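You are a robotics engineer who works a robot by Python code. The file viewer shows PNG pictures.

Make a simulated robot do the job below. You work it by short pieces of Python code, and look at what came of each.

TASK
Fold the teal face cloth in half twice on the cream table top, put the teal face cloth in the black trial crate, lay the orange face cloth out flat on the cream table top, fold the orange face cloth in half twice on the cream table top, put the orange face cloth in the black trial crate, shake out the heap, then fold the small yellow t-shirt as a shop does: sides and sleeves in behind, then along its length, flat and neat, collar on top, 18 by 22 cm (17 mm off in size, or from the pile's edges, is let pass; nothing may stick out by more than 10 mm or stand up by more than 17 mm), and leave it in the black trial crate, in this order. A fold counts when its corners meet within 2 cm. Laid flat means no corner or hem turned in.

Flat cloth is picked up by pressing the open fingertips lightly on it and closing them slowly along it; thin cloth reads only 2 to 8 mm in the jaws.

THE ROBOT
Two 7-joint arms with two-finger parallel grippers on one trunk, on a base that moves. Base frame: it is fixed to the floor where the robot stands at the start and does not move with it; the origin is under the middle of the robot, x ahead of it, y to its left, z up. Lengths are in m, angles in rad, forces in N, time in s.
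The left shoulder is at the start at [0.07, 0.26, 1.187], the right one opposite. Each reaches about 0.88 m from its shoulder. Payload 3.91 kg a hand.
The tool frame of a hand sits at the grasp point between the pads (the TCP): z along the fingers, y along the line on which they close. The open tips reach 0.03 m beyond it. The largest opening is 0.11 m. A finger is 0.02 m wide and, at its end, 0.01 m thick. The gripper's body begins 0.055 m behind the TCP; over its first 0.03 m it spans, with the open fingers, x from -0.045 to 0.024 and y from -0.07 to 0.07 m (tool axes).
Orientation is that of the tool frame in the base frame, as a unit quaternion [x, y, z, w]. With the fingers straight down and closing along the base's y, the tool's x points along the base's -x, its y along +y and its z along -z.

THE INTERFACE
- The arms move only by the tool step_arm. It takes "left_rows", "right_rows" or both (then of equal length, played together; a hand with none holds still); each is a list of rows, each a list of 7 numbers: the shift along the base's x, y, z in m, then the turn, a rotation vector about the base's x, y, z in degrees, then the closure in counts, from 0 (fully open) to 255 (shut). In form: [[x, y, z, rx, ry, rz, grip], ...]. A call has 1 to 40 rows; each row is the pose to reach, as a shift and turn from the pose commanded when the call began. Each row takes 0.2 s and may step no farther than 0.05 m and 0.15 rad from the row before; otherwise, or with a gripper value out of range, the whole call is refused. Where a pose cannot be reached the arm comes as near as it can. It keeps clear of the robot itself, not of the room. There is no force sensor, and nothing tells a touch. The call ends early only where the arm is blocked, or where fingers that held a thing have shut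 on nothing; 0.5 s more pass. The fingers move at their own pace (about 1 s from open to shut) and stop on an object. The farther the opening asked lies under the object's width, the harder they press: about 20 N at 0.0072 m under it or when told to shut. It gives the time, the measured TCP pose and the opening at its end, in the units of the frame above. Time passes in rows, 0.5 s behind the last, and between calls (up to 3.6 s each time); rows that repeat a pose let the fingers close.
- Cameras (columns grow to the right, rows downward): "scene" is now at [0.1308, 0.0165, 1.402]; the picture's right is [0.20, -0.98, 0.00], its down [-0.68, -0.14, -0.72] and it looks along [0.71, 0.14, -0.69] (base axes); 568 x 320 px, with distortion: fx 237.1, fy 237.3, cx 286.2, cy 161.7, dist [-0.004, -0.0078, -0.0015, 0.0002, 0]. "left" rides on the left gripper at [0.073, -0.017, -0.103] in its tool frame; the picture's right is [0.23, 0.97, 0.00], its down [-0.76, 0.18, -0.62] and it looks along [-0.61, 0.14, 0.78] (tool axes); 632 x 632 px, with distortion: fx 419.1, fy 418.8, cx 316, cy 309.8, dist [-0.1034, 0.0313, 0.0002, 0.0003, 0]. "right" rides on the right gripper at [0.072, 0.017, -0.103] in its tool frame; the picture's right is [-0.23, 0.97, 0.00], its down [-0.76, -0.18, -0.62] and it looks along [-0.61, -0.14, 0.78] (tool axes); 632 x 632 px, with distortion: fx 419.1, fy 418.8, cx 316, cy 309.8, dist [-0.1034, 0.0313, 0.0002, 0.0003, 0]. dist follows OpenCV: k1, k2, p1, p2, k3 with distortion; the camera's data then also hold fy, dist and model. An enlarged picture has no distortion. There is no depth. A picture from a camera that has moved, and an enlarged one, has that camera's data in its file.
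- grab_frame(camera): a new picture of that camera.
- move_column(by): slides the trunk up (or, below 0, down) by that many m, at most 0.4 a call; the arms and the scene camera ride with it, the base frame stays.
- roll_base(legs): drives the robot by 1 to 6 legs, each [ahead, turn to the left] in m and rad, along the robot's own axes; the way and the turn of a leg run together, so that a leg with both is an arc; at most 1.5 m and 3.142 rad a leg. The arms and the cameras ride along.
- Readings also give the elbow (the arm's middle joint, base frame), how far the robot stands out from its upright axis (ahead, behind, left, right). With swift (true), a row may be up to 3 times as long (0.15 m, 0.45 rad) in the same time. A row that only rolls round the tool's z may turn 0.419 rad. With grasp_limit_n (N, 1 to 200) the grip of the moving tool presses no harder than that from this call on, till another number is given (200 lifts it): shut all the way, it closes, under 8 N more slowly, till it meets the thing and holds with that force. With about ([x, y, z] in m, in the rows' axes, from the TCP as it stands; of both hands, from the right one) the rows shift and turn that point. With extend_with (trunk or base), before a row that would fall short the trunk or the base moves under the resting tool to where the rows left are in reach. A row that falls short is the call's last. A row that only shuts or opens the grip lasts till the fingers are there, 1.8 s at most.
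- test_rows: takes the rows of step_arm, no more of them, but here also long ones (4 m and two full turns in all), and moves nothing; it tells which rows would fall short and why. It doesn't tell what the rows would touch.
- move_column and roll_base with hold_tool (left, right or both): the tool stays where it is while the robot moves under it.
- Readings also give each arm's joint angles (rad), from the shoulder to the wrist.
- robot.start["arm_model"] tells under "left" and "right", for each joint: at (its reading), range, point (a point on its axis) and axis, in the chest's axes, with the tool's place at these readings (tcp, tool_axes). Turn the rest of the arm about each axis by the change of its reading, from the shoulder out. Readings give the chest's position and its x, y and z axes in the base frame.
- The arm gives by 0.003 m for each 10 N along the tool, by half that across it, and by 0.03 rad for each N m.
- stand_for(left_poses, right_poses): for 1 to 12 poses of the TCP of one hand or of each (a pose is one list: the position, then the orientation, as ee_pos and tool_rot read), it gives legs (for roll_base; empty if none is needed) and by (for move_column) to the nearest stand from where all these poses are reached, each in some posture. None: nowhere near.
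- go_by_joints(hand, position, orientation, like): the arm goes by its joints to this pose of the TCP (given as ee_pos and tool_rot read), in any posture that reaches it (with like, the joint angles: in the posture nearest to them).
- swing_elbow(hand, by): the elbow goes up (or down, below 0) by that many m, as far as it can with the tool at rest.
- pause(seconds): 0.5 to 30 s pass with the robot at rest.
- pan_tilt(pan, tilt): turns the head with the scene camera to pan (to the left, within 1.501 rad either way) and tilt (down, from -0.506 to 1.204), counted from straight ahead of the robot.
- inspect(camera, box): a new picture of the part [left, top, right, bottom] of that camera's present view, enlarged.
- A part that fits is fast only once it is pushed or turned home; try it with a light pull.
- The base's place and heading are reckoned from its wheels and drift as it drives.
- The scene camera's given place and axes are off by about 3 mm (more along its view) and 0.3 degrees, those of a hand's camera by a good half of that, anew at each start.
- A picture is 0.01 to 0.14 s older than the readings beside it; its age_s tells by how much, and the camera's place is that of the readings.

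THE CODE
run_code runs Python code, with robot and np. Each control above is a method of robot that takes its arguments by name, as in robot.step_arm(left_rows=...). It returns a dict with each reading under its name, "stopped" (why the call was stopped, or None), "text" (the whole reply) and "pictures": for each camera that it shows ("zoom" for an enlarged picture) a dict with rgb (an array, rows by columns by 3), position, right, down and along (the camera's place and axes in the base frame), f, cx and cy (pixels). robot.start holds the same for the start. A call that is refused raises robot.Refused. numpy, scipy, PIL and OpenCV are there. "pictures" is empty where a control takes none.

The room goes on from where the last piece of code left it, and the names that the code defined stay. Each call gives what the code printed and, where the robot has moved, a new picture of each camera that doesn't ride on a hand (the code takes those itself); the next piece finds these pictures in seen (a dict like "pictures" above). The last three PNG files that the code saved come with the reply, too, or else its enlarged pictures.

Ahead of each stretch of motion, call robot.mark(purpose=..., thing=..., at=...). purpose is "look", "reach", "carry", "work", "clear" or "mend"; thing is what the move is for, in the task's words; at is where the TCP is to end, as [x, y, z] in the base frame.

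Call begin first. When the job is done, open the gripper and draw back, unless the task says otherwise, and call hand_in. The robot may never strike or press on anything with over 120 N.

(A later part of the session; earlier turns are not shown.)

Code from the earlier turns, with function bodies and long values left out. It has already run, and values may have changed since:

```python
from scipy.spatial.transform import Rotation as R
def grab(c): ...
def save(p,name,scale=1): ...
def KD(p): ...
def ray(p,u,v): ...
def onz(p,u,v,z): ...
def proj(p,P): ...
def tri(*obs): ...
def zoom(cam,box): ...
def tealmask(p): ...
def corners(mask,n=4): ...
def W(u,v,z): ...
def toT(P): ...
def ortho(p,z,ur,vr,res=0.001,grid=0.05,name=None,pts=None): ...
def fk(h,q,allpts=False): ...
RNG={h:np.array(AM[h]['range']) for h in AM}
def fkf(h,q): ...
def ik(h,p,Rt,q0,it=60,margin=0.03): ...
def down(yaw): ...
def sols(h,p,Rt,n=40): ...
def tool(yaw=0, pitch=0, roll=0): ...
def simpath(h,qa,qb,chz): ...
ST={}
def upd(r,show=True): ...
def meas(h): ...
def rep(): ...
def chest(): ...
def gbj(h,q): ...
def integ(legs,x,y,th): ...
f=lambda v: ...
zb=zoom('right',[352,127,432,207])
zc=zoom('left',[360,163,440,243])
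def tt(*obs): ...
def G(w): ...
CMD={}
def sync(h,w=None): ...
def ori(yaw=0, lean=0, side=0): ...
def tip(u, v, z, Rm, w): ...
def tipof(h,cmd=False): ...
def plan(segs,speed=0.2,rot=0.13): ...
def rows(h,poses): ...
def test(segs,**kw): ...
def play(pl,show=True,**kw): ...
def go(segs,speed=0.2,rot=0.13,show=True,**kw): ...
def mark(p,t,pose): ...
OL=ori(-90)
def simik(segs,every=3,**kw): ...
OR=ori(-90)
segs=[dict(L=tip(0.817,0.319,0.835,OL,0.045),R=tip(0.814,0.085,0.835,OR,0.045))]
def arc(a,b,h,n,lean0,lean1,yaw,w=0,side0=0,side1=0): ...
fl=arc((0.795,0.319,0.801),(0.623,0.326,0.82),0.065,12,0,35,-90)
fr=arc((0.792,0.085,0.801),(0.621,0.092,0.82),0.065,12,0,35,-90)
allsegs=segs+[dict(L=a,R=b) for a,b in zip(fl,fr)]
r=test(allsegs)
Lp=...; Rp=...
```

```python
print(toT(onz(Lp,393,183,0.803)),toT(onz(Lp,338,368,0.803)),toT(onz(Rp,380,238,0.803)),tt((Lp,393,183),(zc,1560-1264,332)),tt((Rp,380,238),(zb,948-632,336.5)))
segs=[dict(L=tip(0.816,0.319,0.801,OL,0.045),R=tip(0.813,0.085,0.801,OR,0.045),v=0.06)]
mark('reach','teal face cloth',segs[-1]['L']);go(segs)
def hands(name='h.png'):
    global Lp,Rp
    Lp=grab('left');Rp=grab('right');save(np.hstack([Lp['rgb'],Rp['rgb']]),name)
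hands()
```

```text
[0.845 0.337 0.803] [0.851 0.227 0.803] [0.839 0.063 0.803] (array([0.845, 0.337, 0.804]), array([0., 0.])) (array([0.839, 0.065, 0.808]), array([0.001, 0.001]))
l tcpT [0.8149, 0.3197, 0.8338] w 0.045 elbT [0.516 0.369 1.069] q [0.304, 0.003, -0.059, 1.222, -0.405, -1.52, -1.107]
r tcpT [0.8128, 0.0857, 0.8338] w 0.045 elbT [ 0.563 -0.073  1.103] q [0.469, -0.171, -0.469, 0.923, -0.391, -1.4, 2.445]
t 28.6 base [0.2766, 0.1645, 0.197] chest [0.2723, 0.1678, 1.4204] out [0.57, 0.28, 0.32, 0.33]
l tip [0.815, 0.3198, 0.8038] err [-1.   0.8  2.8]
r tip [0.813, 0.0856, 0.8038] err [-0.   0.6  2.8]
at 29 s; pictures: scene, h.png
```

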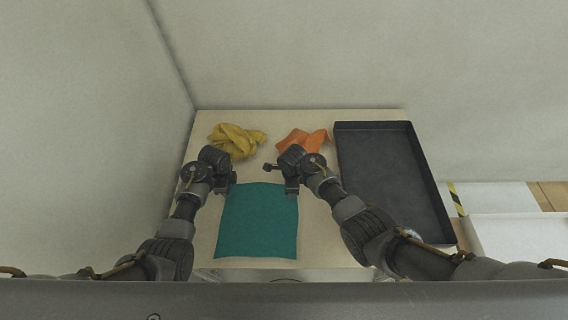

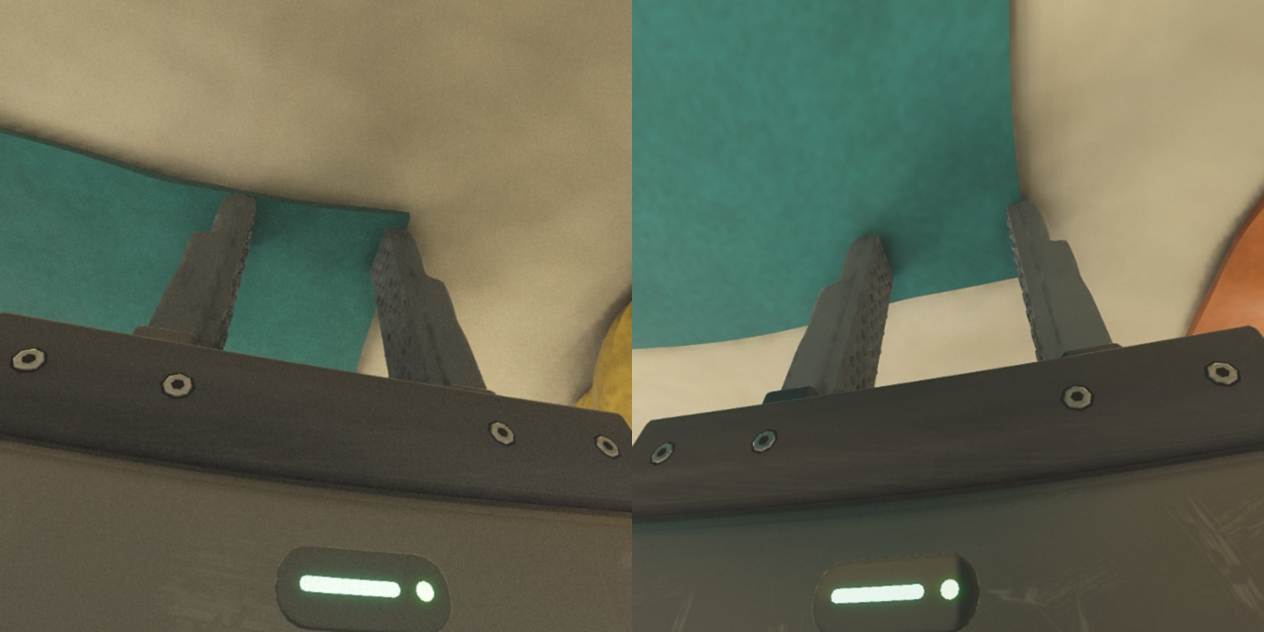

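```python
segs=[dict(L=tip(0.797,0.319,0.802,OL,0.0),R=tip(0.794,0.085,0.802,OR,0.0),n=6),dict(L=tip(0.797,0.319,0.802,OL,0.0),R=tip(0.794,0.085,0.802,OR,0.0),n=2),
      dict(L=tip(0.792,0.319,0.83,OL,0.0),R=tip(0.789,0.085,0.83,OR,0.0),v=0.06)]
mark('work','teal face cloth',segs[-1]['L']);go(segs)
hands()
z=zoom('scene',[200,170,320,275]);save(z,'z.png',1.5)
```

```text
l tcpT [0.7905, 0.3196, 0.86] w 0.0065 elbT [0.487 0.356 1.058] q [0.222, -0.035, 0.005, 1.422, -0.443, -1.649, -1.115]
r tcpT [0.7886, 0.0853, 0.8605] w 0.0065 elbT [ 0.537 -0.078  1.087] q [0.386, -0.164, -0.41, 1.138, -0.588, -1.548, 2.59]
t 31.7 base [0.2765, 0.1645, 0.197] chest [0.2739, 0.1685, 1.42] out [0.54, 0.28, 0.32, 0.32]
l tip [0.7905, 0.3196, 0.83] err [-1.5  0.6  0. ]
r tip [0.7886, 0.0853, 0.8305] err [-0.4  0.3  0.5]
at 32 s; pictures: scene, h.png, z.png
```

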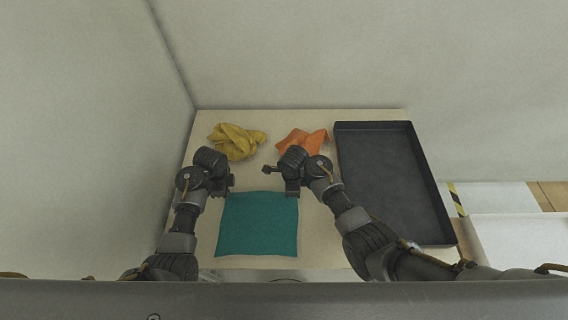

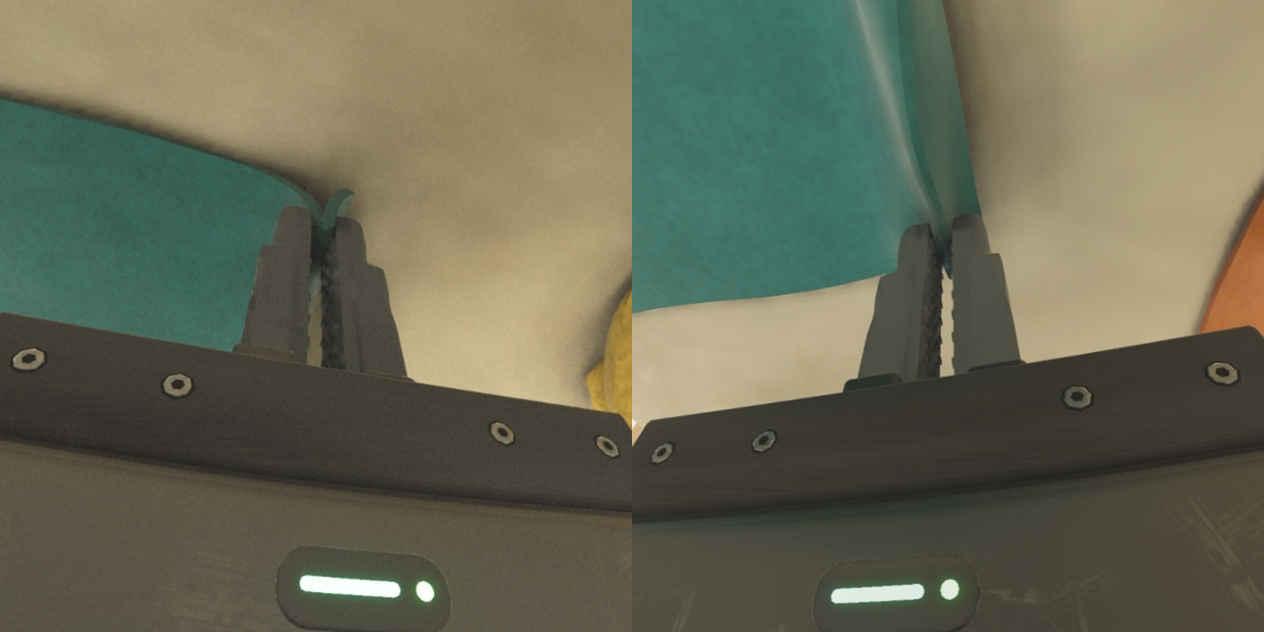

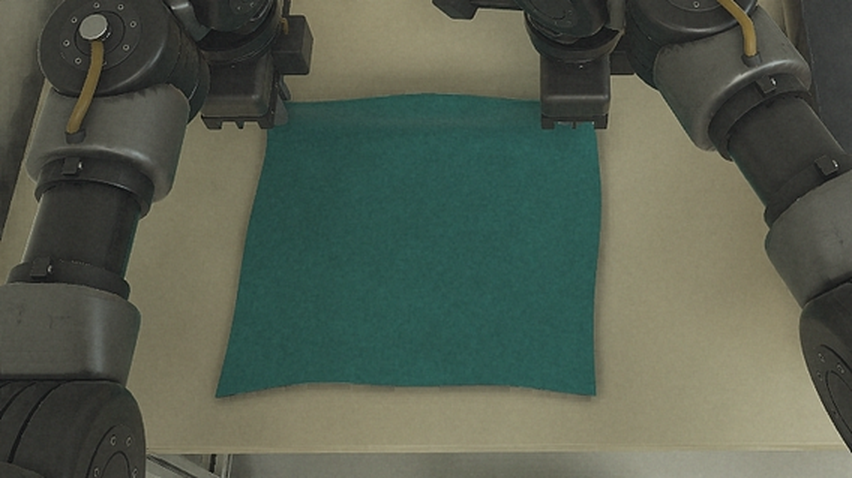

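```python
def nearc(z,mask,zz=0.804):
    ys,xs=np.nonzero(mask);i=np.argmax(ys-xs);j=np.argmax(ys+xs)
    return toT(onz(z,xs[i],ys[i],zz)),toT(onz(z,xs[j],ys[j],zz))
print(nearc(z,tealmask(z)))
pts=[(0.778,0.855,0),(0.755,0.875,3),(0.728,0.885,8),(0.70,0.885,14),(0.675,0.876,20)]
segs=[dict(L=tip(u,0.319+0.001*(i+1),zz,ori(-90,l),0),R=tip(u-0.003,0.085+0.001*(i+1),zz,ori(-90,l),0)) for i,(u,zz,l) in enumerate(pts)]
mark('work','teal face cloth',segs[-1]['L']);go(segs,speed=0.1)
hands()
z=zoom('scene',[200,170,320,275]);save(z,'z.png',1.5)
print(nearc(z,tealmask(z)))
```

```text
(array([0.579, 0.342, 0.804]), array([0.578, 0.073, 0.804]))
time_s: 33.2
left_ee_pos: [0.697, 0.4704, 0.8853]
left_tool_rot: [0.631, 0.776, 0.0, 0.001]
left_gripper_width: 0.0065
left_joint angles: [0.183, -0.073, 0.056, 1.555, -0.464, -1.751, -1.145]
left_elbow: [0.394, 0.431, 1.054]
right_ee_pos: [0.748, 0.2424, 0.8724]
right_tool_rot: [0.631, 0.775, 0.001, 0.0]
right_gripper_width: 0.0065
right_joint angles: [0.398, -0.173, -0.358, 1.152, -0.873, -1.587, 2.831]
right_elbow: [0.546, 0.035, 1.089]
right hand out of reach, approached as far as the arm can: row 2 (row 2: the arm would meet the robot's body; short by 0.014 m and 0.0 rad)
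left joints allow a turn about the tool's z of: [2.443, -5.411]
right joints allow a turn about the tool's z of: [0.0, -6.283]
trunk travel left (down, up): [-0.93, 0.01]
robot x, y, heading: [0.2766, 0.1645, 0.197]
stands out: [0.54, 0.28, 0.32, 0.33]
chest position: [0.2747, 0.1685, 1.4196]
chest axes: [[0.9807, 0.1955, -0.0007], [-0.1955, 0.9807, 0.0001], [0.0007, 0.0001, 1.0]]
head pan, tilt: [-0.002, 1.0]
l tcpT [0.7775, 0.3202, 0.8853] w 0.0065 elbT [0.473 0.343 1.054] q [0.183, -0.073, 0.056, 1.555, -0.464, -1.751, -1.145]
r tcpT [0.7815, 0.0866, 0.8724] w 0.0065 elbT [ 0.542 -0.076  1.089] q [0.398, -0.173, -0.358, 1.152, -0.873, -1.587, 2.831]
t 33.2 base [0.2766, 0.1645, 0.197] chest [0.2747, 0.1685, 1.4196] out [0.54, 0.28, 0.32, 0.33]
l tip [0.7776, 0.3202, 0.8553] err [0. 0. 0.]
r tip [0.7816, 0.0867, 0.8424] err [0. 0. 0.]
(array([0.579, 0.341, 0.804]), array([0.578, 0.073, 0.804]))
at 33 s; pictures: scene, h.png, z.png
```

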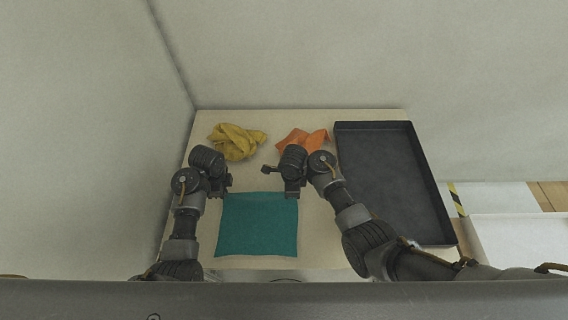

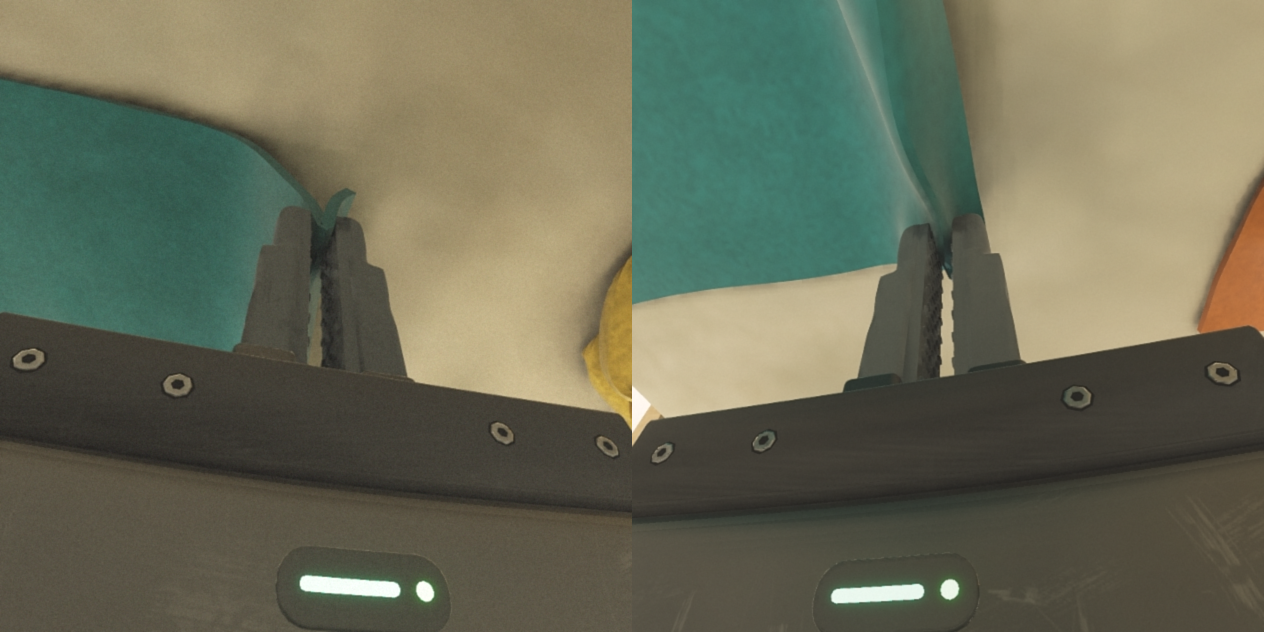

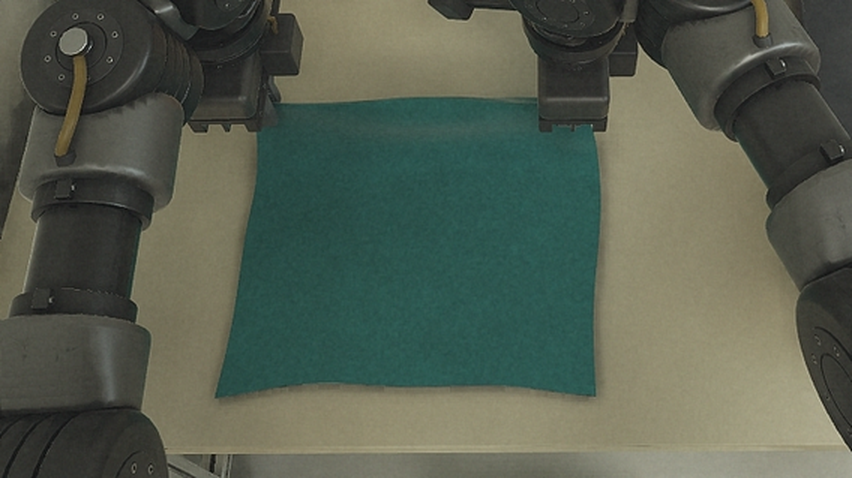

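```python
pts=[(0.755,0.875,3,.4),(0.728,0.885,8,.7),(0.70,0.885,14,.9),(0.675,0.876,20,1),(0.652,0.86,26,1),(0.636,0.84,31,1),(0.628,0.822,35,1)]
def mk(sl,sr,pts=pts): return [dict(L=tip(u,0.320+0.001*i,zz,ori(-90,l,sl*k),0),R=tip(u-0.002,0.086+0.001*i,zz,ori(-90,l,sr*k),0)) for i,(u,zz,l,k) in enumerate(pts)]
for sl,sr in((0,15),(-8,22),(8,10)):
    print(sl,sr);simik(mk(sl,sr),every=3,speed=0.1);test(mk(sl,sr),speed=0.1)
```

```text
0 15
l 1 q [ 0.156 -0.081  0.062  1.612 -0.471 -1.766 -1.15 ] elb [ 0.159  0.231 -0.368] elbT v 0.340 e 0.0003
l 4 q [ 0.044 -0.097  0.068  1.807 -0.491 -1.77  -1.156] elb [ 0.117  0.225 -0.375] elbT v 0.334 e 0.0000
l 7 q [-0.143 -0.031  0.005  2.006 -0.518 -1.626 -1.063] elb [ 0.047  0.249 -0.379] elbT v 0.358 e 0.0002
l 10 q [-0.135  0.507 -0.595  2.077 -0.271 -1.352 -0.541] elb [ 0.05   0.428 -0.34 ] elbT v 0.538 e 0.0002
l 13 q [ 0.242  0.697 -1.607  1.999  0.918 -1.161 -0.841] elb [ 0.143  0.479 -0.301] elbT v 0.588 e 0.0003
l 15 q [ 0.202  0.661 -1.658  1.913  1.061 -1.035 -0.911] elb [ 0.131  0.468 -0.312] elbT v 0.577 e 0.0000
r 1 q [ 0.341 -0.191 -0.289  1.256 -0.925 -1.632  2.823] elb [ 0.221 -0.18  -0.339] elbT v -0.072 e 0.0000
r 4 q [ 0.161 -0.256 -0.135  1.552 -1.042 -1.689  2.77 ] elb [ 0.159 -0.161 -0.355] elbT v -0.052 e 0.0000
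r 7 q [ 0.017 -0.096 -0.319  1.795 -1.03  -1.502  2.94 ] elb [ 0.106 -0.214 -0.375] elbT v -0.105 e 0.0001
r 10 q [ 0.201  0.336 -1.142  1.909 -0.144 -1.292  2.972] elb [ 0.156 -0.358 -0.356] elbT v -0.250 e 0.0001
r 13 q [ 0.552  0.316 -1.983  1.824  0.714 -1.245  2.943] elb [ 0.252 -0.351 -0.32 ] elbT v -0.243 e 0.0001
r 15 q [ 0.583  0.228 -2.192  1.719  0.985 -1.222  2.903] elb [ 0.261 -0.321 -0.322] elbT v -0.213 e 0.0001
15 rows: right hand would fall short: row 1, 2, 3, 4, 5, 6, 7, 8, 9, 10 (row 1: the arm would meet the robot's body; short by 0.015 m and 0.035 rad; another posture of the arm reaches the last pose; with extend_with the robot looks for a place from which the rows are in reach)
-8 22
l 1 q [ 0.156 -0.096  0.092  1.613 -0.474 -1.764 -1.175] elb [ 0.159  0.227 -0.368] elbT v 0.335 e 0.0000
l 4 q [ 0.048 -0.18   0.206  1.811 -0.499 -1.764 -1.281] elb [ 0.118  0.198 -0.371] elbT v 0.307 e 0.0000
l 7 q [-0.127 -0.282  0.317  2.009 -0.525 -1.615 -1.407] elb [ 0.053  0.164 -0.367] elbT v 0.273 e 0.0001
l 10 q [-0.323 -0.291  0.326  2.073 -0.527 -1.319 -1.434] elb [-0.018  0.161 -0.356] elbT v 0.271 e 0.0002
l 13 q [-0.486 -0.256  0.257  2.023 -0.371 -0.982 -1.536] elb [-0.076  0.172 -0.339] elbT v 0.282 e 0.0000
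l 15 q [-0.526 -0.258  0.264  1.955 -0.351 -0.808 -1.576] elb [-0.089  0.171 -0.333] elbT v 0.282 e 0.0000
r 1 q [ 0.335 -0.193 -0.27   1.262 -0.934 -1.625  2.816] elb [ 0.22  -0.18  -0.339] elbT v -0.071 e 0.0000
r 4 q [ 0.142 -0.289 -0.038  1.565 -1.081 -1.658  2.716] elb [ 0.152 -0.151 -0.354] elbT v -0.042 e 0.0000
r 7 q [-0.044 -0.17  -0.147  1.808 -1.066 -1.422  2.804] elb [ 0.084 -0.192 -0.373] elbT v -0.082 e 0.0002
r 10 q [-0.014  0.276 -0.846  1.92  -0.185 -1.152  2.748] elb [ 0.085 -0.341 -0.371] elbT v -0.232 e 0.0002
r 13 q [ 0.011  0.336 -1.235  1.846  0.523 -0.954  2.438] elb [ 0.084 -0.357 -0.367] elbT v -0.248 e 0.0000
r 15 q [-0.019  0.311 -1.289  1.761  0.66  -0.821  2.373] elb [ 0.071 -0.348 -0.369] elbT v -0.239 e 0.0000
15 rows: left hand would fall short: row 9, 10, 11, 12, 13, 14, 15 (row 9: the arm would meet the robot's body; short by 0.007 m and 0.035 rad; another posture of the arm reaches the last pose; with extend_with the robot looks for a place from which the rows are in reach)
right hand would fall short: row 1, 2, 3, 4, 5, 6, 7, 8, 9, 10 (row 1: the arm would meet the robot's body; short by 0.015 m and 0.052 rad; another posture of the arm reaches the last pose; with extend_with the robot looks for a place from which the rows are in reach)
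8 10
l 1 q [ 0.158 -0.067  0.032  1.61  -0.467 -1.767 -1.127] elb [ 0.16   0.236 -0.368] elbT v 0.344 e 0.0000
l 4 q [ 0.056 -0.02  -0.063  1.797 -0.481 -1.786 -1.039] elb [ 0.122  0.25  -0.376] elbT v 0.359 e 0.0000
l 7 q [-0.078  0.156 -0.259  1.987 -0.514 -1.685 -0.79 ] elb [ 0.071  0.311 -0.376] elbT v 0.420 e 0.0002
l 10 q [ 0.093  0.579 -0.868  2.049 -0.538 -1.508 -0.095] elb [ 0.12   0.447 -0.326] elbT v 0.556 e 0.0002
l 13 q [ 0.83   0.56  -2.102  2.001 -0.436 -1.482  0.809] elb [ 0.306  0.439 -0.237] elbT v 0.546 e 0.0001
l 15 q [ 0.932  0.397 -2.403  1.935 -0.373 -1.518  1.05 ] elb [ 0.343  0.387 -0.231] elbT v 0.495 e 0.0001
r 1 q [ 0.345 -0.189 -0.301  1.251 -0.919 -1.637  2.829] elb [ 0.223 -0.18  -0.338] elbT v -0.072 e 0.0000
r 4 q [ 0.177 -0.236 -0.198  1.539 -1.017 -1.713  2.804] elb [ 0.164 -0.166 -0.355] elbT v -0.057 e 0.0000
r 7 q [ 0.053 -0.072 -0.415  1.78  -0.976 -1.571  2.972] elb [ 0.118 -0.221 -0.374] elbT v -0.112 e 0.0001
r 10 q [ 0.255  0.311 -1.217  1.892 -0.107 -1.395  2.972] elb [ 0.173 -0.348 -0.354] elbT v -0.240 e 0.0003
r 13 q [ 0.601  0.264 -2.039  1.809  0.703 -1.361  2.972] elb [ 0.269 -0.332 -0.315] elbT v -0.224 e 0.0001
r 15 q [ 0.65   0.164 -2.276  1.706  0.958 -1.357  2.972] elb [ 0.282 -0.299 -0.312] elbT v -0.191 e 0.0002
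15 rows: right hand would fall short: row 1, 2, 3, 4, 5, 6, 7, 8, 9, 10 (row 1: the arm would meet the robot's body; short by 0.015 m and 0.035 rad; another posture of the arm reaches the last pose; with extend_with the robot looks for a place from which the rows are in reach)
at 33 s; pictures: scene
```

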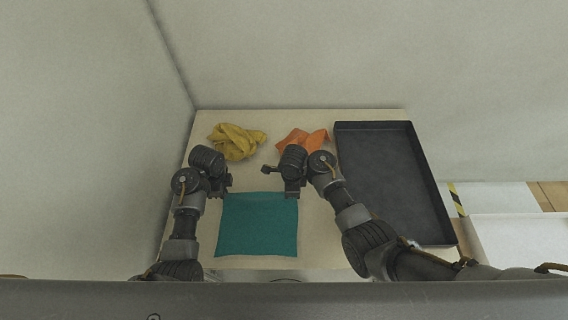

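```python
def mk(sl,sr,pts=pts): return [dict(L=tip(u,0.320+0.001*i,zz,ori(-90,l,sl[i]),0),R=tip(u-0.002,0.086+0.001*i,zz,ori(-90,l,sr[i]),0)) for i,(u,zz,l,k) in enumerate(pts)]
for sl,sr in(([0,0,0,-2,-3,-4,-4],[-8,-10,-6,0,8,15,20]),([0,0,0,-2,-4,-5,-5],[-10,-12,-8,-2,6,14,22])):
    print(sl,sr);simik(mk(sl,sr),every=2,speed=0.1);test(mk(sl,sr),speed=0.1)
```

```text
[0, 0, 0, -2, -3, -4, -4] [-8, -10, -6, 0, 8, 15, 20]
l 1 q [ 0.156 -0.081  0.062  1.612 -0.471 -1.766 -1.15 ] elb [ 0.159  0.231 -0.368] elbT v 0.340 e 0.0003
l 3 q [ 0.101 -0.097  0.072  1.724 -0.481 -1.79  -1.16 ] elb [ 0.139  0.226 -0.372] elbT v 0.334 e 0.0002
l 5 q [-0.014 -0.094  0.062  1.885 -0.499 -1.746 -1.148] elb [ 0.096  0.226 -0.377] elbT v 0.336 e 0.0000
l 7 q [-0.143 -0.031  0.005  2.006 -0.518 -1.626 -1.063] elb [ 0.047  0.249 -0.379] elbT v 0.358 e 0.0002
l 9 q [-0.259  0.109 -0.096  2.069 -0.498 -1.432 -0.918] elb [ 0.003  0.298 -0.372] elbT v 0.408 e 0.0003
l 11 q [-0.213  0.529 -0.668  2.078  0.12  -1.219 -0.833] elb [ 0.023  0.435 -0.334] elbT v 0.544 e 0.0002
l 13 q [-0.242  0.565 -0.834  2.023  0.47  -1.024 -1.01 ] elb [ 0.011  0.443 -0.327] elbT v 0.553 e 0.0001
l 15 q [-0.279  0.545 -0.869  1.949  0.578 -0.866 -1.074] elb [-0.004  0.436 -0.328] elbT v 0.546 e 0.0000
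r 1 q [ 0.371 -0.184 -0.376  1.22  -0.882 -1.668  2.859] elb [ 0.231 -0.18  -0.334] elbT v -0.071 e 0.0000
r 3 q [ 0.322 -0.206 -0.423  1.34  -0.892 -1.824  2.904] elb [ 0.213 -0.17  -0.34 ] elbT v -0.062 e 0.0000
r 5 q [ 0.246 -0.166 -0.537  1.499 -0.887 -1.874  2.972] elb [ 0.186 -0.182 -0.353] elbT v -0.074 e 0.0001
r 7 q [ 0.183 -0.03  -0.721  1.692 -0.718 -1.783  2.972] elb [ 0.162 -0.228 -0.367] elbT v -0.120 e 0.0003
r 9 q [ 0.232  0.175 -1.056  1.825 -0.343 -1.616  2.972] elb [ 0.172 -0.3   -0.364] elbT v -0.191 e 0.0001
r 11 q [ 0.423  0.328 -1.575  1.876  0.227 -1.417  2.972] elb [ 0.221 -0.353 -0.336] elbT v -0.244 e 0.0002
r 13 q [ 0.564  0.314 -1.997  1.825  0.704 -1.249  2.967] elb [ 0.256 -0.35  -0.318] elbT v -0.242 e 0.0001
r 15 q [ 0.564  0.276 -2.161  1.733  0.938 -1.112  2.963] elb [ 0.253 -0.339 -0.323] elbT v -0.231 e 0.0000
15 rows: right hand would fall short: row 1, 2, 3, 4, 5, 6, 7, 8, 9, 10 (row 1: the arm would meet the robot's body; short by 0.014 m and 0.052 rad; another posture of the arm reaches the last pose; with extend_with the robot looks for a place from which the rows are in reach)
[0, 0, 0, -2, -4, -5, -5] [-10, -12, -8, -2, 6, 14, 22]
l 1 q [ 0.156 -0.081  0.062  1.612 -0.471 -1.766 -1.15 ] elb [ 0.159  0.231 -0.368] elbT v 0.340 e 0.0003
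l 3 q [ 0.101 -0.097  0.072  1.724 -0.481 -1.79  -1.16 ] elb [ 0.139  0.226 -0.372] elbT v 0.334 e 0.0002
l 5 q [-0.014 -0.094  0.062  1.885 -0.499 -1.746 -1.148] elb [ 0.096  0.226 -0.377] elbT v 0.336 e 0.0000
l 7 q [-0.143 -0.031  0.005  2.006 -0.518 -1.626 -1.063] elb [ 0.047  0.249 -0.379] elbT v 0.358 e 0.0002
l 9 q [-0.259  0.109 -0.096  2.069 -0.498 -1.432 -0.918] elb [ 0.003  0.298 -0.372] elbT v 0.408 e 0.0003
l 11 q [-0.271  0.466 -0.543  2.079  0.024 -1.202 -0.86 ] elb [ 0.003  0.416 -0.34 ] elbT v 0.525 e 0.0002
l 13 q [-0.317  0.504 -0.686  2.026  0.356 -1.002 -1.036] elb [-0.014  0.425 -0.331] elbT v 0.535 e 0.0001
l 15 q [-0.356  0.486 -0.718  1.953  0.461 -0.84  -1.104] elb [-0.028  0.419 -0.331] elbT v 0.528 e 0.0000
r 1 q [ 0.376 -0.184 -0.388  1.214 -0.876 -1.673  2.864] elb [ 0.232 -0.18  -0.333] elbT v -0.071 e 0.0000
r 3 q [ 0.337 -0.204 -0.456  1.318 -0.876 -1.839  2.919] elb [ 0.218 -0.17  -0.338] elbT v -0.062 e 0.0000
r 5 q [ 0.262 -0.162 -0.575  1.481 -0.854 -1.892  2.972] elb [ 0.191 -0.183 -0.351] elbT v -0.074 e 0.0002
r 7 q [ 0.202 -0.03  -0.757  1.674 -0.69  -1.808  2.972] elb [ 0.168 -0.228 -0.365] elbT v -0.119 e 0.0003
r 9 q [ 0.25   0.165 -1.083  1.81  -0.329 -1.649  2.972] elb [ 0.177 -0.295 -0.362] elbT v -0.187 e 0.0001
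r 11 q [ 0.437  0.31  -1.591  1.866  0.228 -1.456  2.972] elb [ 0.226 -0.346 -0.335] elbT v -0.238 e 0.0002
r 13 q [ 0.575  0.303 -2.01   1.822  0.705 -1.273  2.971] elb [ 0.26  -0.346 -0.317] elbT v -0.238 e 0.0001
r 15 q [ 0.545  0.299 -2.134  1.736  0.919 -1.062  2.972] elb [ 0.247 -0.347 -0.324] elbT v -0.238 e 0.0001
15 rows: right hand would fall short: row 1, 2, 3, 4, 5, 6, 7, 8, 9, 10 (row 1: the arm would meet the robot's body; short by 0.014 m and 0.052 rad; another posture of the arm reaches the last pose; with extend_with the robot looks for a place from which the rows are in reach)
at 33 s; pictures: scene
```

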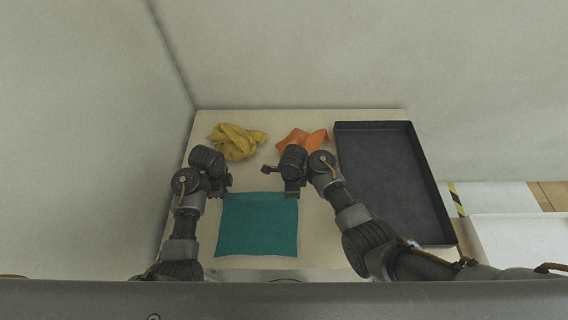

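```python
def manifold(h,p,Rm,q,step=0.1,nmax=40):
    c,Rc=chest();pc=Rc.T@(p-c);Rr=Rc.T@Rm;res=[]
    q,e,pts=ik(h,pc,Rr,q)
    for sg in(1,-1):
        qq=q.copy();prev=None;out=[]
        for i in range(nmax):
            t,_,pts,axs=fkf(h,qq);J=np.vstack([np.cross(axs,t-pts).T,axs.T]);n=np.linalg.svd(J)[2][-1]
            if prev is None: n*=sg*np.sign(n[4])
            elif n@prev<0: n=-n
            prev=n;q2=qq+step*n
            if (q2<RNG[h][:,0]+0.02).any() or (q2>RNG[h][:,1]-0.02).any(): break
            qq,e,pts=ik(h,pc,Rr,q2)
            if e>1e-3: break
            out.append((qq.copy(),pts.copy()))
        res=(out[::-1]+res) if sg<0 else [(q,fkf(h,q)[2])]+out
    return res
for q,pts in manifold('right',*CMD['right'][:2],ST['right_joint angles'],0.25): print(q,'elb',pts[3],'j5',pts[4])
print()
for q,pts in manifold('right',*tip(0.626,0.092,0.822,ori(-90,35),0)[:2],np.array([0.1,0.2,-1,1.8,0.3,-1,2.5]),0.3): print(q,'elb',pts[3],'j5',pts[4])
print()
for q,pts in manifold('left',*tip(0.628,0.326,0.822,ori(-90,35),0)[:2],np.array([-0.4,0.,0,1.9,-0.3,-1,-1.5]),0.3): print(q,'elb',pts[3],'j5',pts[4])
```

```text
[ 0.4   -0.173 -0.358  1.149 -0.872 -1.587  2.831] elb [ 0.241 -0.184 -0.33 ] j5 [ 0.455 -0.094 -0.358]
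[ 0.368 -0.176 -0.372  1.193 -0.694 -1.605  2.667] elb [ 0.23  -0.183 -0.335] j5 [ 0.444 -0.09  -0.36 ]
[ 0.344 -0.177 -0.399  1.226 -0.509 -1.614  2.507] elb [ 0.222 -0.182 -0.339] j5 [ 0.433 -0.083 -0.36 ]
[ 0.328 -0.177 -0.435  1.249 -0.32  -1.62   2.351] elb [ 0.216 -0.181 -0.341] j5 [ 0.424 -0.075 -0.361]
[ 0.318 -0.178 -0.475  1.261 -0.128 -1.622  2.197] elb [ 0.212 -0.179 -0.343] j5 [ 0.416 -0.066 -0.361]
[ 0.315 -0.182 -0.516  1.263  0.064 -1.623  2.043] elb [ 0.21  -0.177 -0.343] j5 [ 0.41  -0.056 -0.361]
[ 0.318 -0.189 -0.554  1.254  0.257 -1.621  1.889] elb [ 0.21  -0.173 -0.342] j5 [ 0.405 -0.045 -0.361]
[ 0.325 -0.2   -0.588  1.235  0.447 -1.617  1.733] elb [ 0.212 -0.168 -0.34 ] j5 [ 0.402 -0.033 -0.361]
[ 0.337 -0.218 -0.612  1.205  0.634 -1.608  1.574] elb [ 0.215 -0.161 -0.337] j5 [ 0.401 -0.021 -0.36 ]
[ 0.351 -0.243 -0.623  1.165  0.815 -1.594  1.411] elb [ 0.218 -0.151 -0.332] j5 [ 0.402 -0.009 -0.359]
[ 0.367 -0.277 -0.614  1.115  0.986 -1.568  1.244] elb [ 0.222 -0.139 -0.326] j5 [ 0.405  0.004 -0.357]
[ 0.384 -0.321 -0.574  1.059  1.137 -1.523  1.074] elb [ 0.226 -0.125 -0.318] j5 [ 0.41   0.016 -0.353]
[ 0.398 -0.371 -0.501  1.01   1.252 -1.457  0.919] elb [ 0.229 -0.109 -0.309] j5 [ 0.417  0.026 -0.348]

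[-0.481 -0.371 -0.517  1.677  0.736 -0.525  1.074] elb [-0.067 -0.109 -0.32 ] j5 [ 0.13   0.001 -0.382]
[-0.407 -0.257 -0.678  1.661  0.873 -0.593  1.188] elb [-0.051 -0.145 -0.341] j5 [ 0.127 -0.001 -0.388]
[-0.316 -0.15  -0.853  1.643  1.007 -0.676  1.305] elb [-0.026 -0.181 -0.359] j5 [ 0.124 -0.004 -0.395]
[-0.212 -0.061 -1.035  1.623  1.131 -0.769  1.421] elb [ 0.006 -0.21  -0.371] j5 [ 0.121 -0.009 -0.402]
[-0.098  0.007 -1.222  1.603  1.245 -0.872  1.534] elb [ 0.043 -0.234 -0.378] j5 [ 0.12  -0.015 -0.41 ]
[ 0.022  0.053 -1.416  1.582  1.347 -0.982  1.646] elb [ 0.083 -0.25  -0.379] j5 [ 0.12  -0.022 -0.419]
[ 0.146  0.077 -1.612  1.562  1.436 -1.098  1.761] elb [ 0.124 -0.258 -0.376] j5 [ 0.121 -0.03  -0.427]

[-0.554 -0.232  0.063  1.959  0.05  -0.781 -1.839] elb [-0.098  0.175 -0.33 ] j5 [ 0.123  0.202 -0.402]
[-0.552 -0.071 -0.111  1.958  0.191 -0.788 -1.723] elb [-0.102  0.23  -0.337] j5 [ 0.122  0.209 -0.404]
[-0.524  0.086 -0.287  1.955  0.329 -0.803 -1.606] elb [-0.093  0.284 -0.342] j5 [ 0.121  0.215 -0.405]
[-0.471  0.234 -0.468  1.951  0.464 -0.825 -1.491] elb [-0.074  0.334 -0.343] j5 [ 0.121  0.222 -0.407]
[-0.394  0.366 -0.658  1.946  0.591 -0.853 -1.379] elb [-0.046  0.378 -0.342] j5 [ 0.121  0.228 -0.408]
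[-0.294  0.477 -0.858  1.939  0.71  -0.887 -1.272] elb [-0.011  0.413 -0.338] j5 [ 0.122  0.235 -0.41 ]
[-0.174  0.562 -1.068  1.933  0.817 -0.924 -1.169] elb [ 0.026  0.439 -0.332] j5 [ 0.124  0.241 -0.412]
[-0.04   0.62  -1.285  1.926  0.915 -0.963 -1.071] elb [ 0.065  0.456 -0.325] j5 [ 0.126  0.248 -0.413]
[ 0.102  0.653 -1.507  1.919  1.005 -1.005 -0.976] elb [ 0.104  0.465 -0.317] j5 [ 0.129  0.254 -0.414]
[ 0.249  0.661 -1.73   1.911  1.088 -1.05  -0.88 ] elb [ 0.143  0.468 -0.309] j5 [ 0.133  0.26  -0.415]
[ 0.393  0.644 -1.953  1.904  1.166 -1.098 -0.781] elb [ 0.182  0.464 -0.3  ] j5 [ 0.137  0.266 -0.416]
[ 0.531  0.603 -2.174  1.896  1.24  -1.151 -0.673] elb [ 0.22   0.454 -0.29 ] j5 [ 0.143  0.273 -0.417]
[ 0.657  0.539 -2.39   1.889  1.306 -1.209 -0.551] elb [ 0.257  0.436 -0.28 ] j5 [ 0.15   0.279 -0.417]
at 33 s; pictures: none, as the robot has not moved
```

```python
def roll(pl,c,Rc,qs,sub=2):
    out={}
    for h in pl:
        q=np.array(qs[h]);rec=[]
        for p,Rm,w in pl[h]:
            q,e,pts=ik(h,Rc.T@(p-c),Rc.T@Rm,q);rec.append((q.copy(),e,toT(c+Rc@pts[3]),pts[3]))
        out[h]=rec
    return out
def summ(o):
    for h,rec in o.items():
        Q=np.array([r[0] for r in rec]);E=np.array([r[2] for r in rec])
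        print('  ',h[0],'q2min %.2f'%Q[:,1].min(),'elb v %.3f..%.3f'%(E[:,1].min(),E[:,1].max()),'q5 %.2f..%.2f'%(Q[:,4].min(),Q[:,4].max()),'q6 %.2f..%.2f'%(Q[:,5].min(),Q[:,5].max()),'q7 %.2f..%.2f'%(Q[:,6].min(),Q[:,6].max()),'emax %.4f'%max(r[1] for r in rec),'end',Q[-1])
def moved(dth=0,dz=0,fw=0):
    c0,R0_=chest();qs={h:np.array(ST[h+'_joint angles']) for h in CMD}
    for k in np.linspace(0,1,11):
        Rc=R.from_euler('z',dth*k).as_matrix()@R0_;c=c0+[0,0,dz*k]+R0_[:,0]*fw*k
        for h in qs: qs[h],e,_=ik(h,Rc.T@(CMD[h][0]-c),Rc.T@CMD[h][1],qs[h])
    return c,Rc,qs
def sim(segs,dth=0,dz=0,fw=0,**kw): summ(roll(plan(segs,**kw),*moved(dth,dz,fw)))
def mk2(lean,sl,sr):
    P=[(0.755,0.875,.1),(0.728,0.885,.25),(0.70,0.885,.4),(0.675,0.876,.6),(0.652,0.86,.75),(0.636,0.84,.9),(0.628,0.822,1)]
    return [dict(L=tip(u,0.320+0.001*i,zz,ori(-90,lean*k,sl*k),0),R=tip(u-0.002,0.086+0.001*i,zz,ori(-90,lean*k,sr*k),0)) for i,(u,zz,k) in enumerate(P)]
for dth,dz,lean,sl,sr in [(0.2,0,25,0,0),(0.2,0,25,-5,10),(0.2,0,25,-10,10),(0.12,0,25,-6,10),(0.2,0,15,-5,5),(0,-0.05,25,-5,10),(0.15,-0.04,25,-8,10)]:
    print(dth,dz,lean,sl,sr);sim(mk2(lean,sl,sr),dth,dz,speed=0.1)
```

```text
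0.2 0 25 0 0
   l q2min -0.13 elb v 0.346..0.558 q5 -0.53..0.08 q6 -1.75..-1.20 q7 -1.10..-0.62 emax 0.0003 end [ 0.112  0.547 -1.109  1.896  0.077 -1.198 -0.642]
   r q2min -0.22 elb v -0.218..-0.035 q5 -1.05..0.65 q6 -1.85..-1.56 q7 2.77..2.97 emax 0.0002 end [ 0.5    0.322 -1.889  1.813  0.648 -1.56   2.972]
0.2 0 25 -5 10
   l q2min -0.13 elb v 0.338..0.484 q5 -0.55..-0.11 q6 -1.75..-1.12 q7 -1.13..-0.90 emax 0.0003 end [-0.18   0.355 -0.597  1.9   -0.108 -1.118 -0.936]
   r q2min -0.23 elb v -0.247..-0.033 q5 -1.06..0.70 q6 -1.83..-1.35 q7 2.75..2.97 emax 0.0002 end [ 0.459  0.408 -1.87   1.863  0.698 -1.35   2.972]
0.2 0 25 -10 10
   l q2min -0.16 elb v 0.319..0.364 q5 -0.57..-0.42 q6 -1.75..-1.10 q7 -1.21..-1.10 emax 0.0002 end [-0.325  0.018 -0.1    1.888 -0.417 -1.102 -1.213]
   r q2min -0.23 elb v -0.247..-0.033 q5 -1.06..0.70 q6 -1.83..-1.35 q7 2.75..2.97 emax 0.0002 end [ 0.459  0.408 -1.87   1.863  0.698 -1.35   2.972]
0.12 0 25 -6 10
   l q2min -0.13 elb v 0.329..0.464 q5 -0.54..-0.11 q6 -1.77..-1.09 q7 -1.17..-0.98 emax 0.0003 end [-0.302  0.295 -0.421  1.938 -0.112 -1.093 -1.028]
   r q2min -0.23 elb v -0.247..-0.043 q5 -1.05..0.53 q6 -1.81..-1.33 q7 2.78..2.97 emax 0.0003 end [ 0.424  0.383 -1.766  1.837  0.53  -1.326  2.972]
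0.2 0 15 -5 5
   l q2min -0.15 elb v 0.329..0.389 q5 -0.56..-0.48 q6 -1.79..-1.35 q7 -1.17..-1.03 emax 0.0001 end [-0.207  0.071 -0.21   1.861 -0.492 -1.354 -1.034]
   r q2min -0.26 elb v -0.226..-0.027 q5 -1.08..-0.06 q6 -1.87..-1.45 q7 2.74..2.97 emax 0.0003 end [ 0.091  0.352 -1.096  1.871 -0.065 -1.446  2.972]
0 -0.05 25 -5 10
   l q2min -0.24 elb v 0.287..0.443 q5 -0.54..-0.08 q6 -1.96..-1.23 q7 -1.34..-1.08 emax 0.0003 end [-0.45   0.212 -0.228  2.155 -0.084 -1.225 -1.143]
   r q2min -0.37 elb v -0.250..-0.011 q5 -1.11..0.32 q6 -1.96..-1.44 q7 2.69..2.97 emax 0.0003 end [ 0.446  0.343 -1.665  1.953  0.324 -1.444  2.972]
0.15 -0.04 25 -8 10
   l q2min -0.22 elb v 0.293..0.343 q5 -0.55..-0.43 q6 -1.89..-1.23 q7 -1.31..-1.15 emax 0.0002 end [-0.373 -0.048 -0.02   2.05  -0.43  -1.232 -1.256]
   r q2min -0.35 elb v -0.247..-0.001 q5 -1.16..0.72 q6 -1.97..-1.47 q7 2.66..2.97 emax 0.0003 end [ 0.567  0.383 -1.948  1.978  0.721 -1.466  2.972]
at 33 s; pictures: none, as the robot has not moved
```

```python
def mk3(leans,sl,sr):
    P=[(0.772,0.858),(0.755,0.873),(0.728,0.883),(0.70,0.883),(0.675,0.875),(0.652,0.86),(0.636,0.84),(0.628,0.822)]
    return [dict(L=tip(u,0.320+0.001*i,zz,ori(-90,leans[i],sl[i]),0),R=tip(u-0.002,0.086+0.001*i,zz,ori(-90,leans[i],sr[i]),0)) for i,(u,zz) in enumerate(P)]
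for leans,sl,sr in [([12,18,21,23,25,27,29,30],[0,-2,-4,-6,-7,-8,-8,-8],[0,2,5,9,13,16,18,20]),([14,20,22,24,26,28,30,30],[0,-3,-5,-7,-8,-8,-8,-8],[0,0,6,12,16,20,22,22]),([14,20,22,24,26,28,30,30],[0,-3,-5,-6,-6,-6,-6,-6],[0,0,3,6,9,12,12,12])]:
    sg=mk3(leans,sl,sr);sim(sg,speed=0.1);test(sg,speed=0.1)
```

```text
l q2min -0.10 elb v 0.337..0.374 q5 -0.56..-0.20 q6 -1.66..-0.92 q7 -1.35..-1.05 emax 0.0003 end [-0.514 -0.009  0.011  1.976 -0.204 -0.924 -1.345]
   r q2min -0.12 elb v -0.267..-0.094 q5 -0.86..0.61 q6 -1.57..-1.07 q7 2.90..2.97 emax 0.0002 end [ 0.426  0.37  -1.834  1.785  0.613 -1.072  2.938]
16 rows: every row is in reach
   l q2min -0.13 elb v 0.325..0.381 q5 -0.60..-0.24 q6 -1.65..-0.93 q7 -1.39..-1.02 emax 0.0003 end [-0.514 -0.06   0.063  1.976 -0.238 -0.928 -1.388]
   r q2min -0.10 elb v -0.276..-0.098 q5 -0.85..0.58 q6 -1.55..-1.00 q7 2.85..2.97 emax 0.0002 end [ 0.331  0.393 -1.701  1.788  0.578 -1.003  2.859]
15 rows: every row is in reach
   l q2min -0.06 elb v 0.351..0.425 q5 -0.55..0.03 q6 -1.65..-0.93 q7 -1.29..-1.02 emax 0.0003 end [-0.494  0.162 -0.216  1.979  0.026 -0.932 -1.285]
   r q2min -0.10 elb v -0.253..-0.098 q5 -0.85..0.65 q6 -1.55..-1.27 q7 2.91..2.97 emax 0.0003 end [ 0.529  0.287 -1.971  1.765  0.652 -1.269  2.972]
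15 rows: every row is in reach
at 33 s; pictures: scene
```

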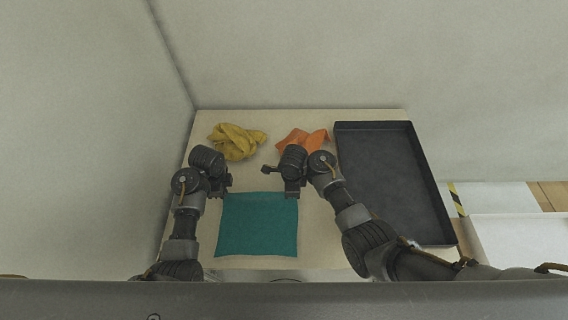

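```python
def safe(segs,**kw):
    o=roll(plan(segs,kw.get('speed',0.2),kw.get('rot',0.13)),*moved());summ(o)
    r=test(segs,speed=kw.get('speed',0.2),rot=kw.get('rot',0.13))
    ok='short' not in r['text']
    if 'left' in o and max(x[2][1] for x in o['left'])>0.465: print('LEFT ELBOW NEAR WALL');ok=False
    return ok
def do(segs,purpose,thing,**kw):
    if not safe(segs,**kw): print('NOT MOVED');return False
    last=[s for s in segs if s.get('L') or s.get('R')][-1]
    mark(purpose,thing,last.get('L') or last.get('R'));r=go(segs,**kw)
    return not(r.get('stopped') or 'short' in r['text'])
sg=mk3([12,18,21,23,25,27,29,30],[0,-2,-4,-6,-7,-7,-7,-7],[0,2,5,8,11,13,14,14])
do(sg[:7],'work','teal face cloth',speed=0.1)
hands()
z=zoom('scene',[200,170,320,275]);save(z,'z.png',1.5)
print(nearc(z,tealmask(z)))
```

```text
l q2min -0.10 elb v 0.337..0.381 q5 -0.56..-0.15 q6 -1.66..-1.02 q7 -1.32..-1.05 emax 0.0002 end [-0.491  0.033 -0.05   2.032 -0.154 -1.02  -1.32 ]
   r q2min -0.12 elb v -0.258..-0.094 q5 -0.86..0.55 q6 -1.57..-1.26 q7 2.90..2.97 emax 0.0003 end [ 0.507  0.337 -1.862  1.836  0.554 -1.261  2.971]
14 rows: every row is in reach
l tcpT [0.6209, 0.3301, 0.8666] w 0.0062 elbT [0.223 0.385 1.071] q [-0.489, 0.042, -0.051, 2.035, -0.166, -1.025, -1.304]
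r tcpT [0.6185, 0.0856, 0.8658] w 0.0065 elbT [ 0.499 -0.248  1.076] q [0.372, 0.337, -1.717, 1.829, 0.684, -1.222, 2.695]
t 36.4 base [0.2766, 0.1645, 0.197] chest [0.2734, 0.1687, 1.4195] out [0.34, 0.28, 0.33, 0.42]
l tip [0.6354, 0.3268, 0.8405] err [-0.6  0.8  0.5]
r tip [0.6331, 0.0919, 0.8403] err [-0.9 -0.1  0.3]
(array([0.581, 0.339, 0.804]), array([0.582, 0.102, 0.804]))
at 36 s; pictures: scene, h.png, z.png
```

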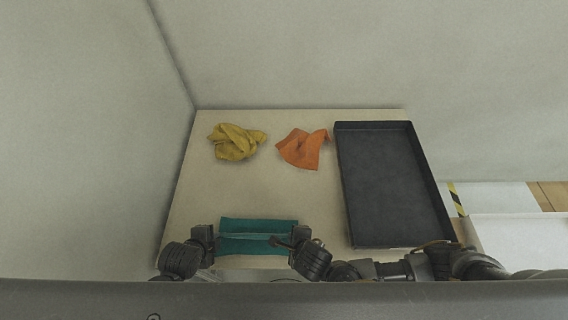

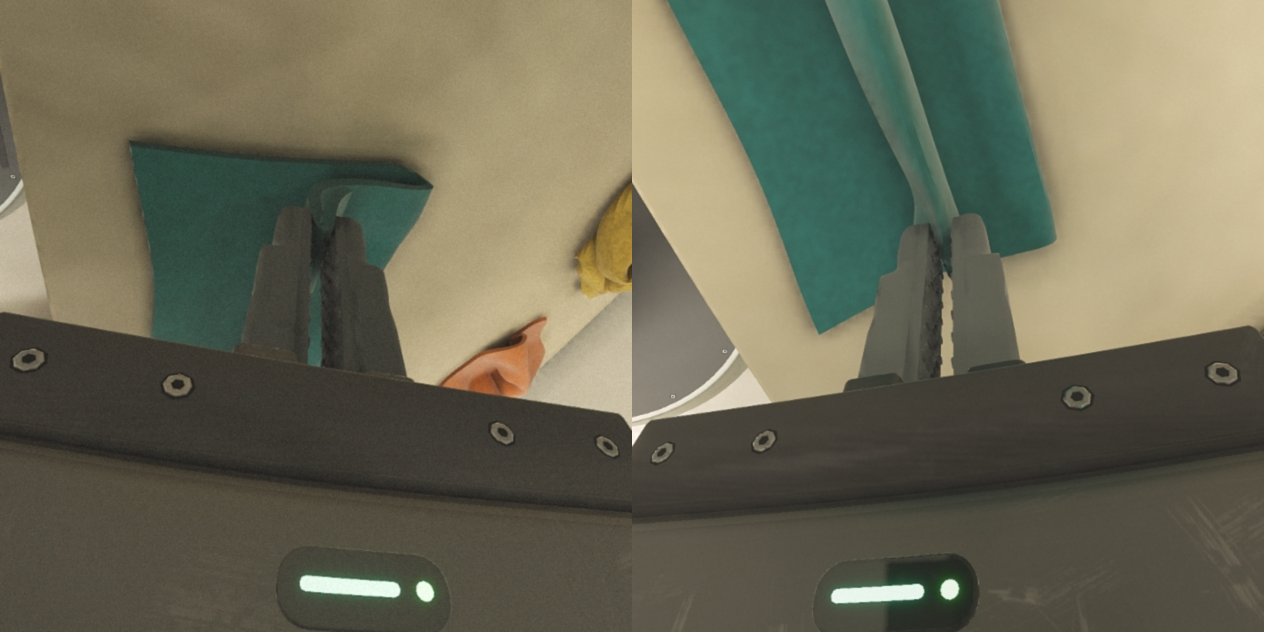

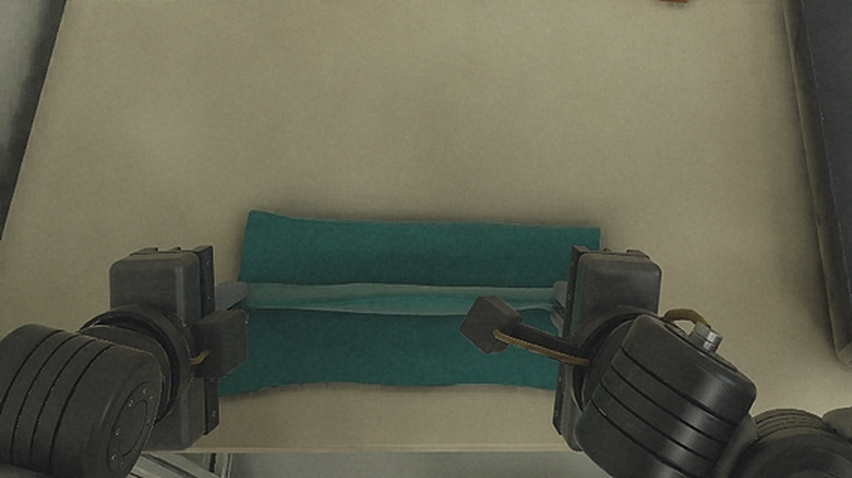

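```python
print('NL',toT(onz(Lp,131,142,0.804)),'foldL',toT(onz(Lp,432,186,0.812)),'NR',toT(onz(Rp,188,333,0.804)),'foldR',toT(onz(Rp,423,240,0.812)))
for uv in[(255,211),(420,222),(598,228)]: print(toT(onz(z,uv[0]/1.5,uv[1]/1.5,0.812)))
za=zoom('left',[260,130,460,330]);zb=zoom('right',[240,140,440,340]);save(np.hstack([za['rgb'],zb['rgb']]),'z.png')
```

```text
NL [0.578 0.345 0.804] foldL [0.715 0.333 0.812] NR [0.578 0.07  0.804] foldR [0.697 0.061 0.812]
[0.711 0.331 0.812]
[0.701 0.203 0.812]
[0.695 0.066 0.812]
at 36 s; pictures: z.png
```

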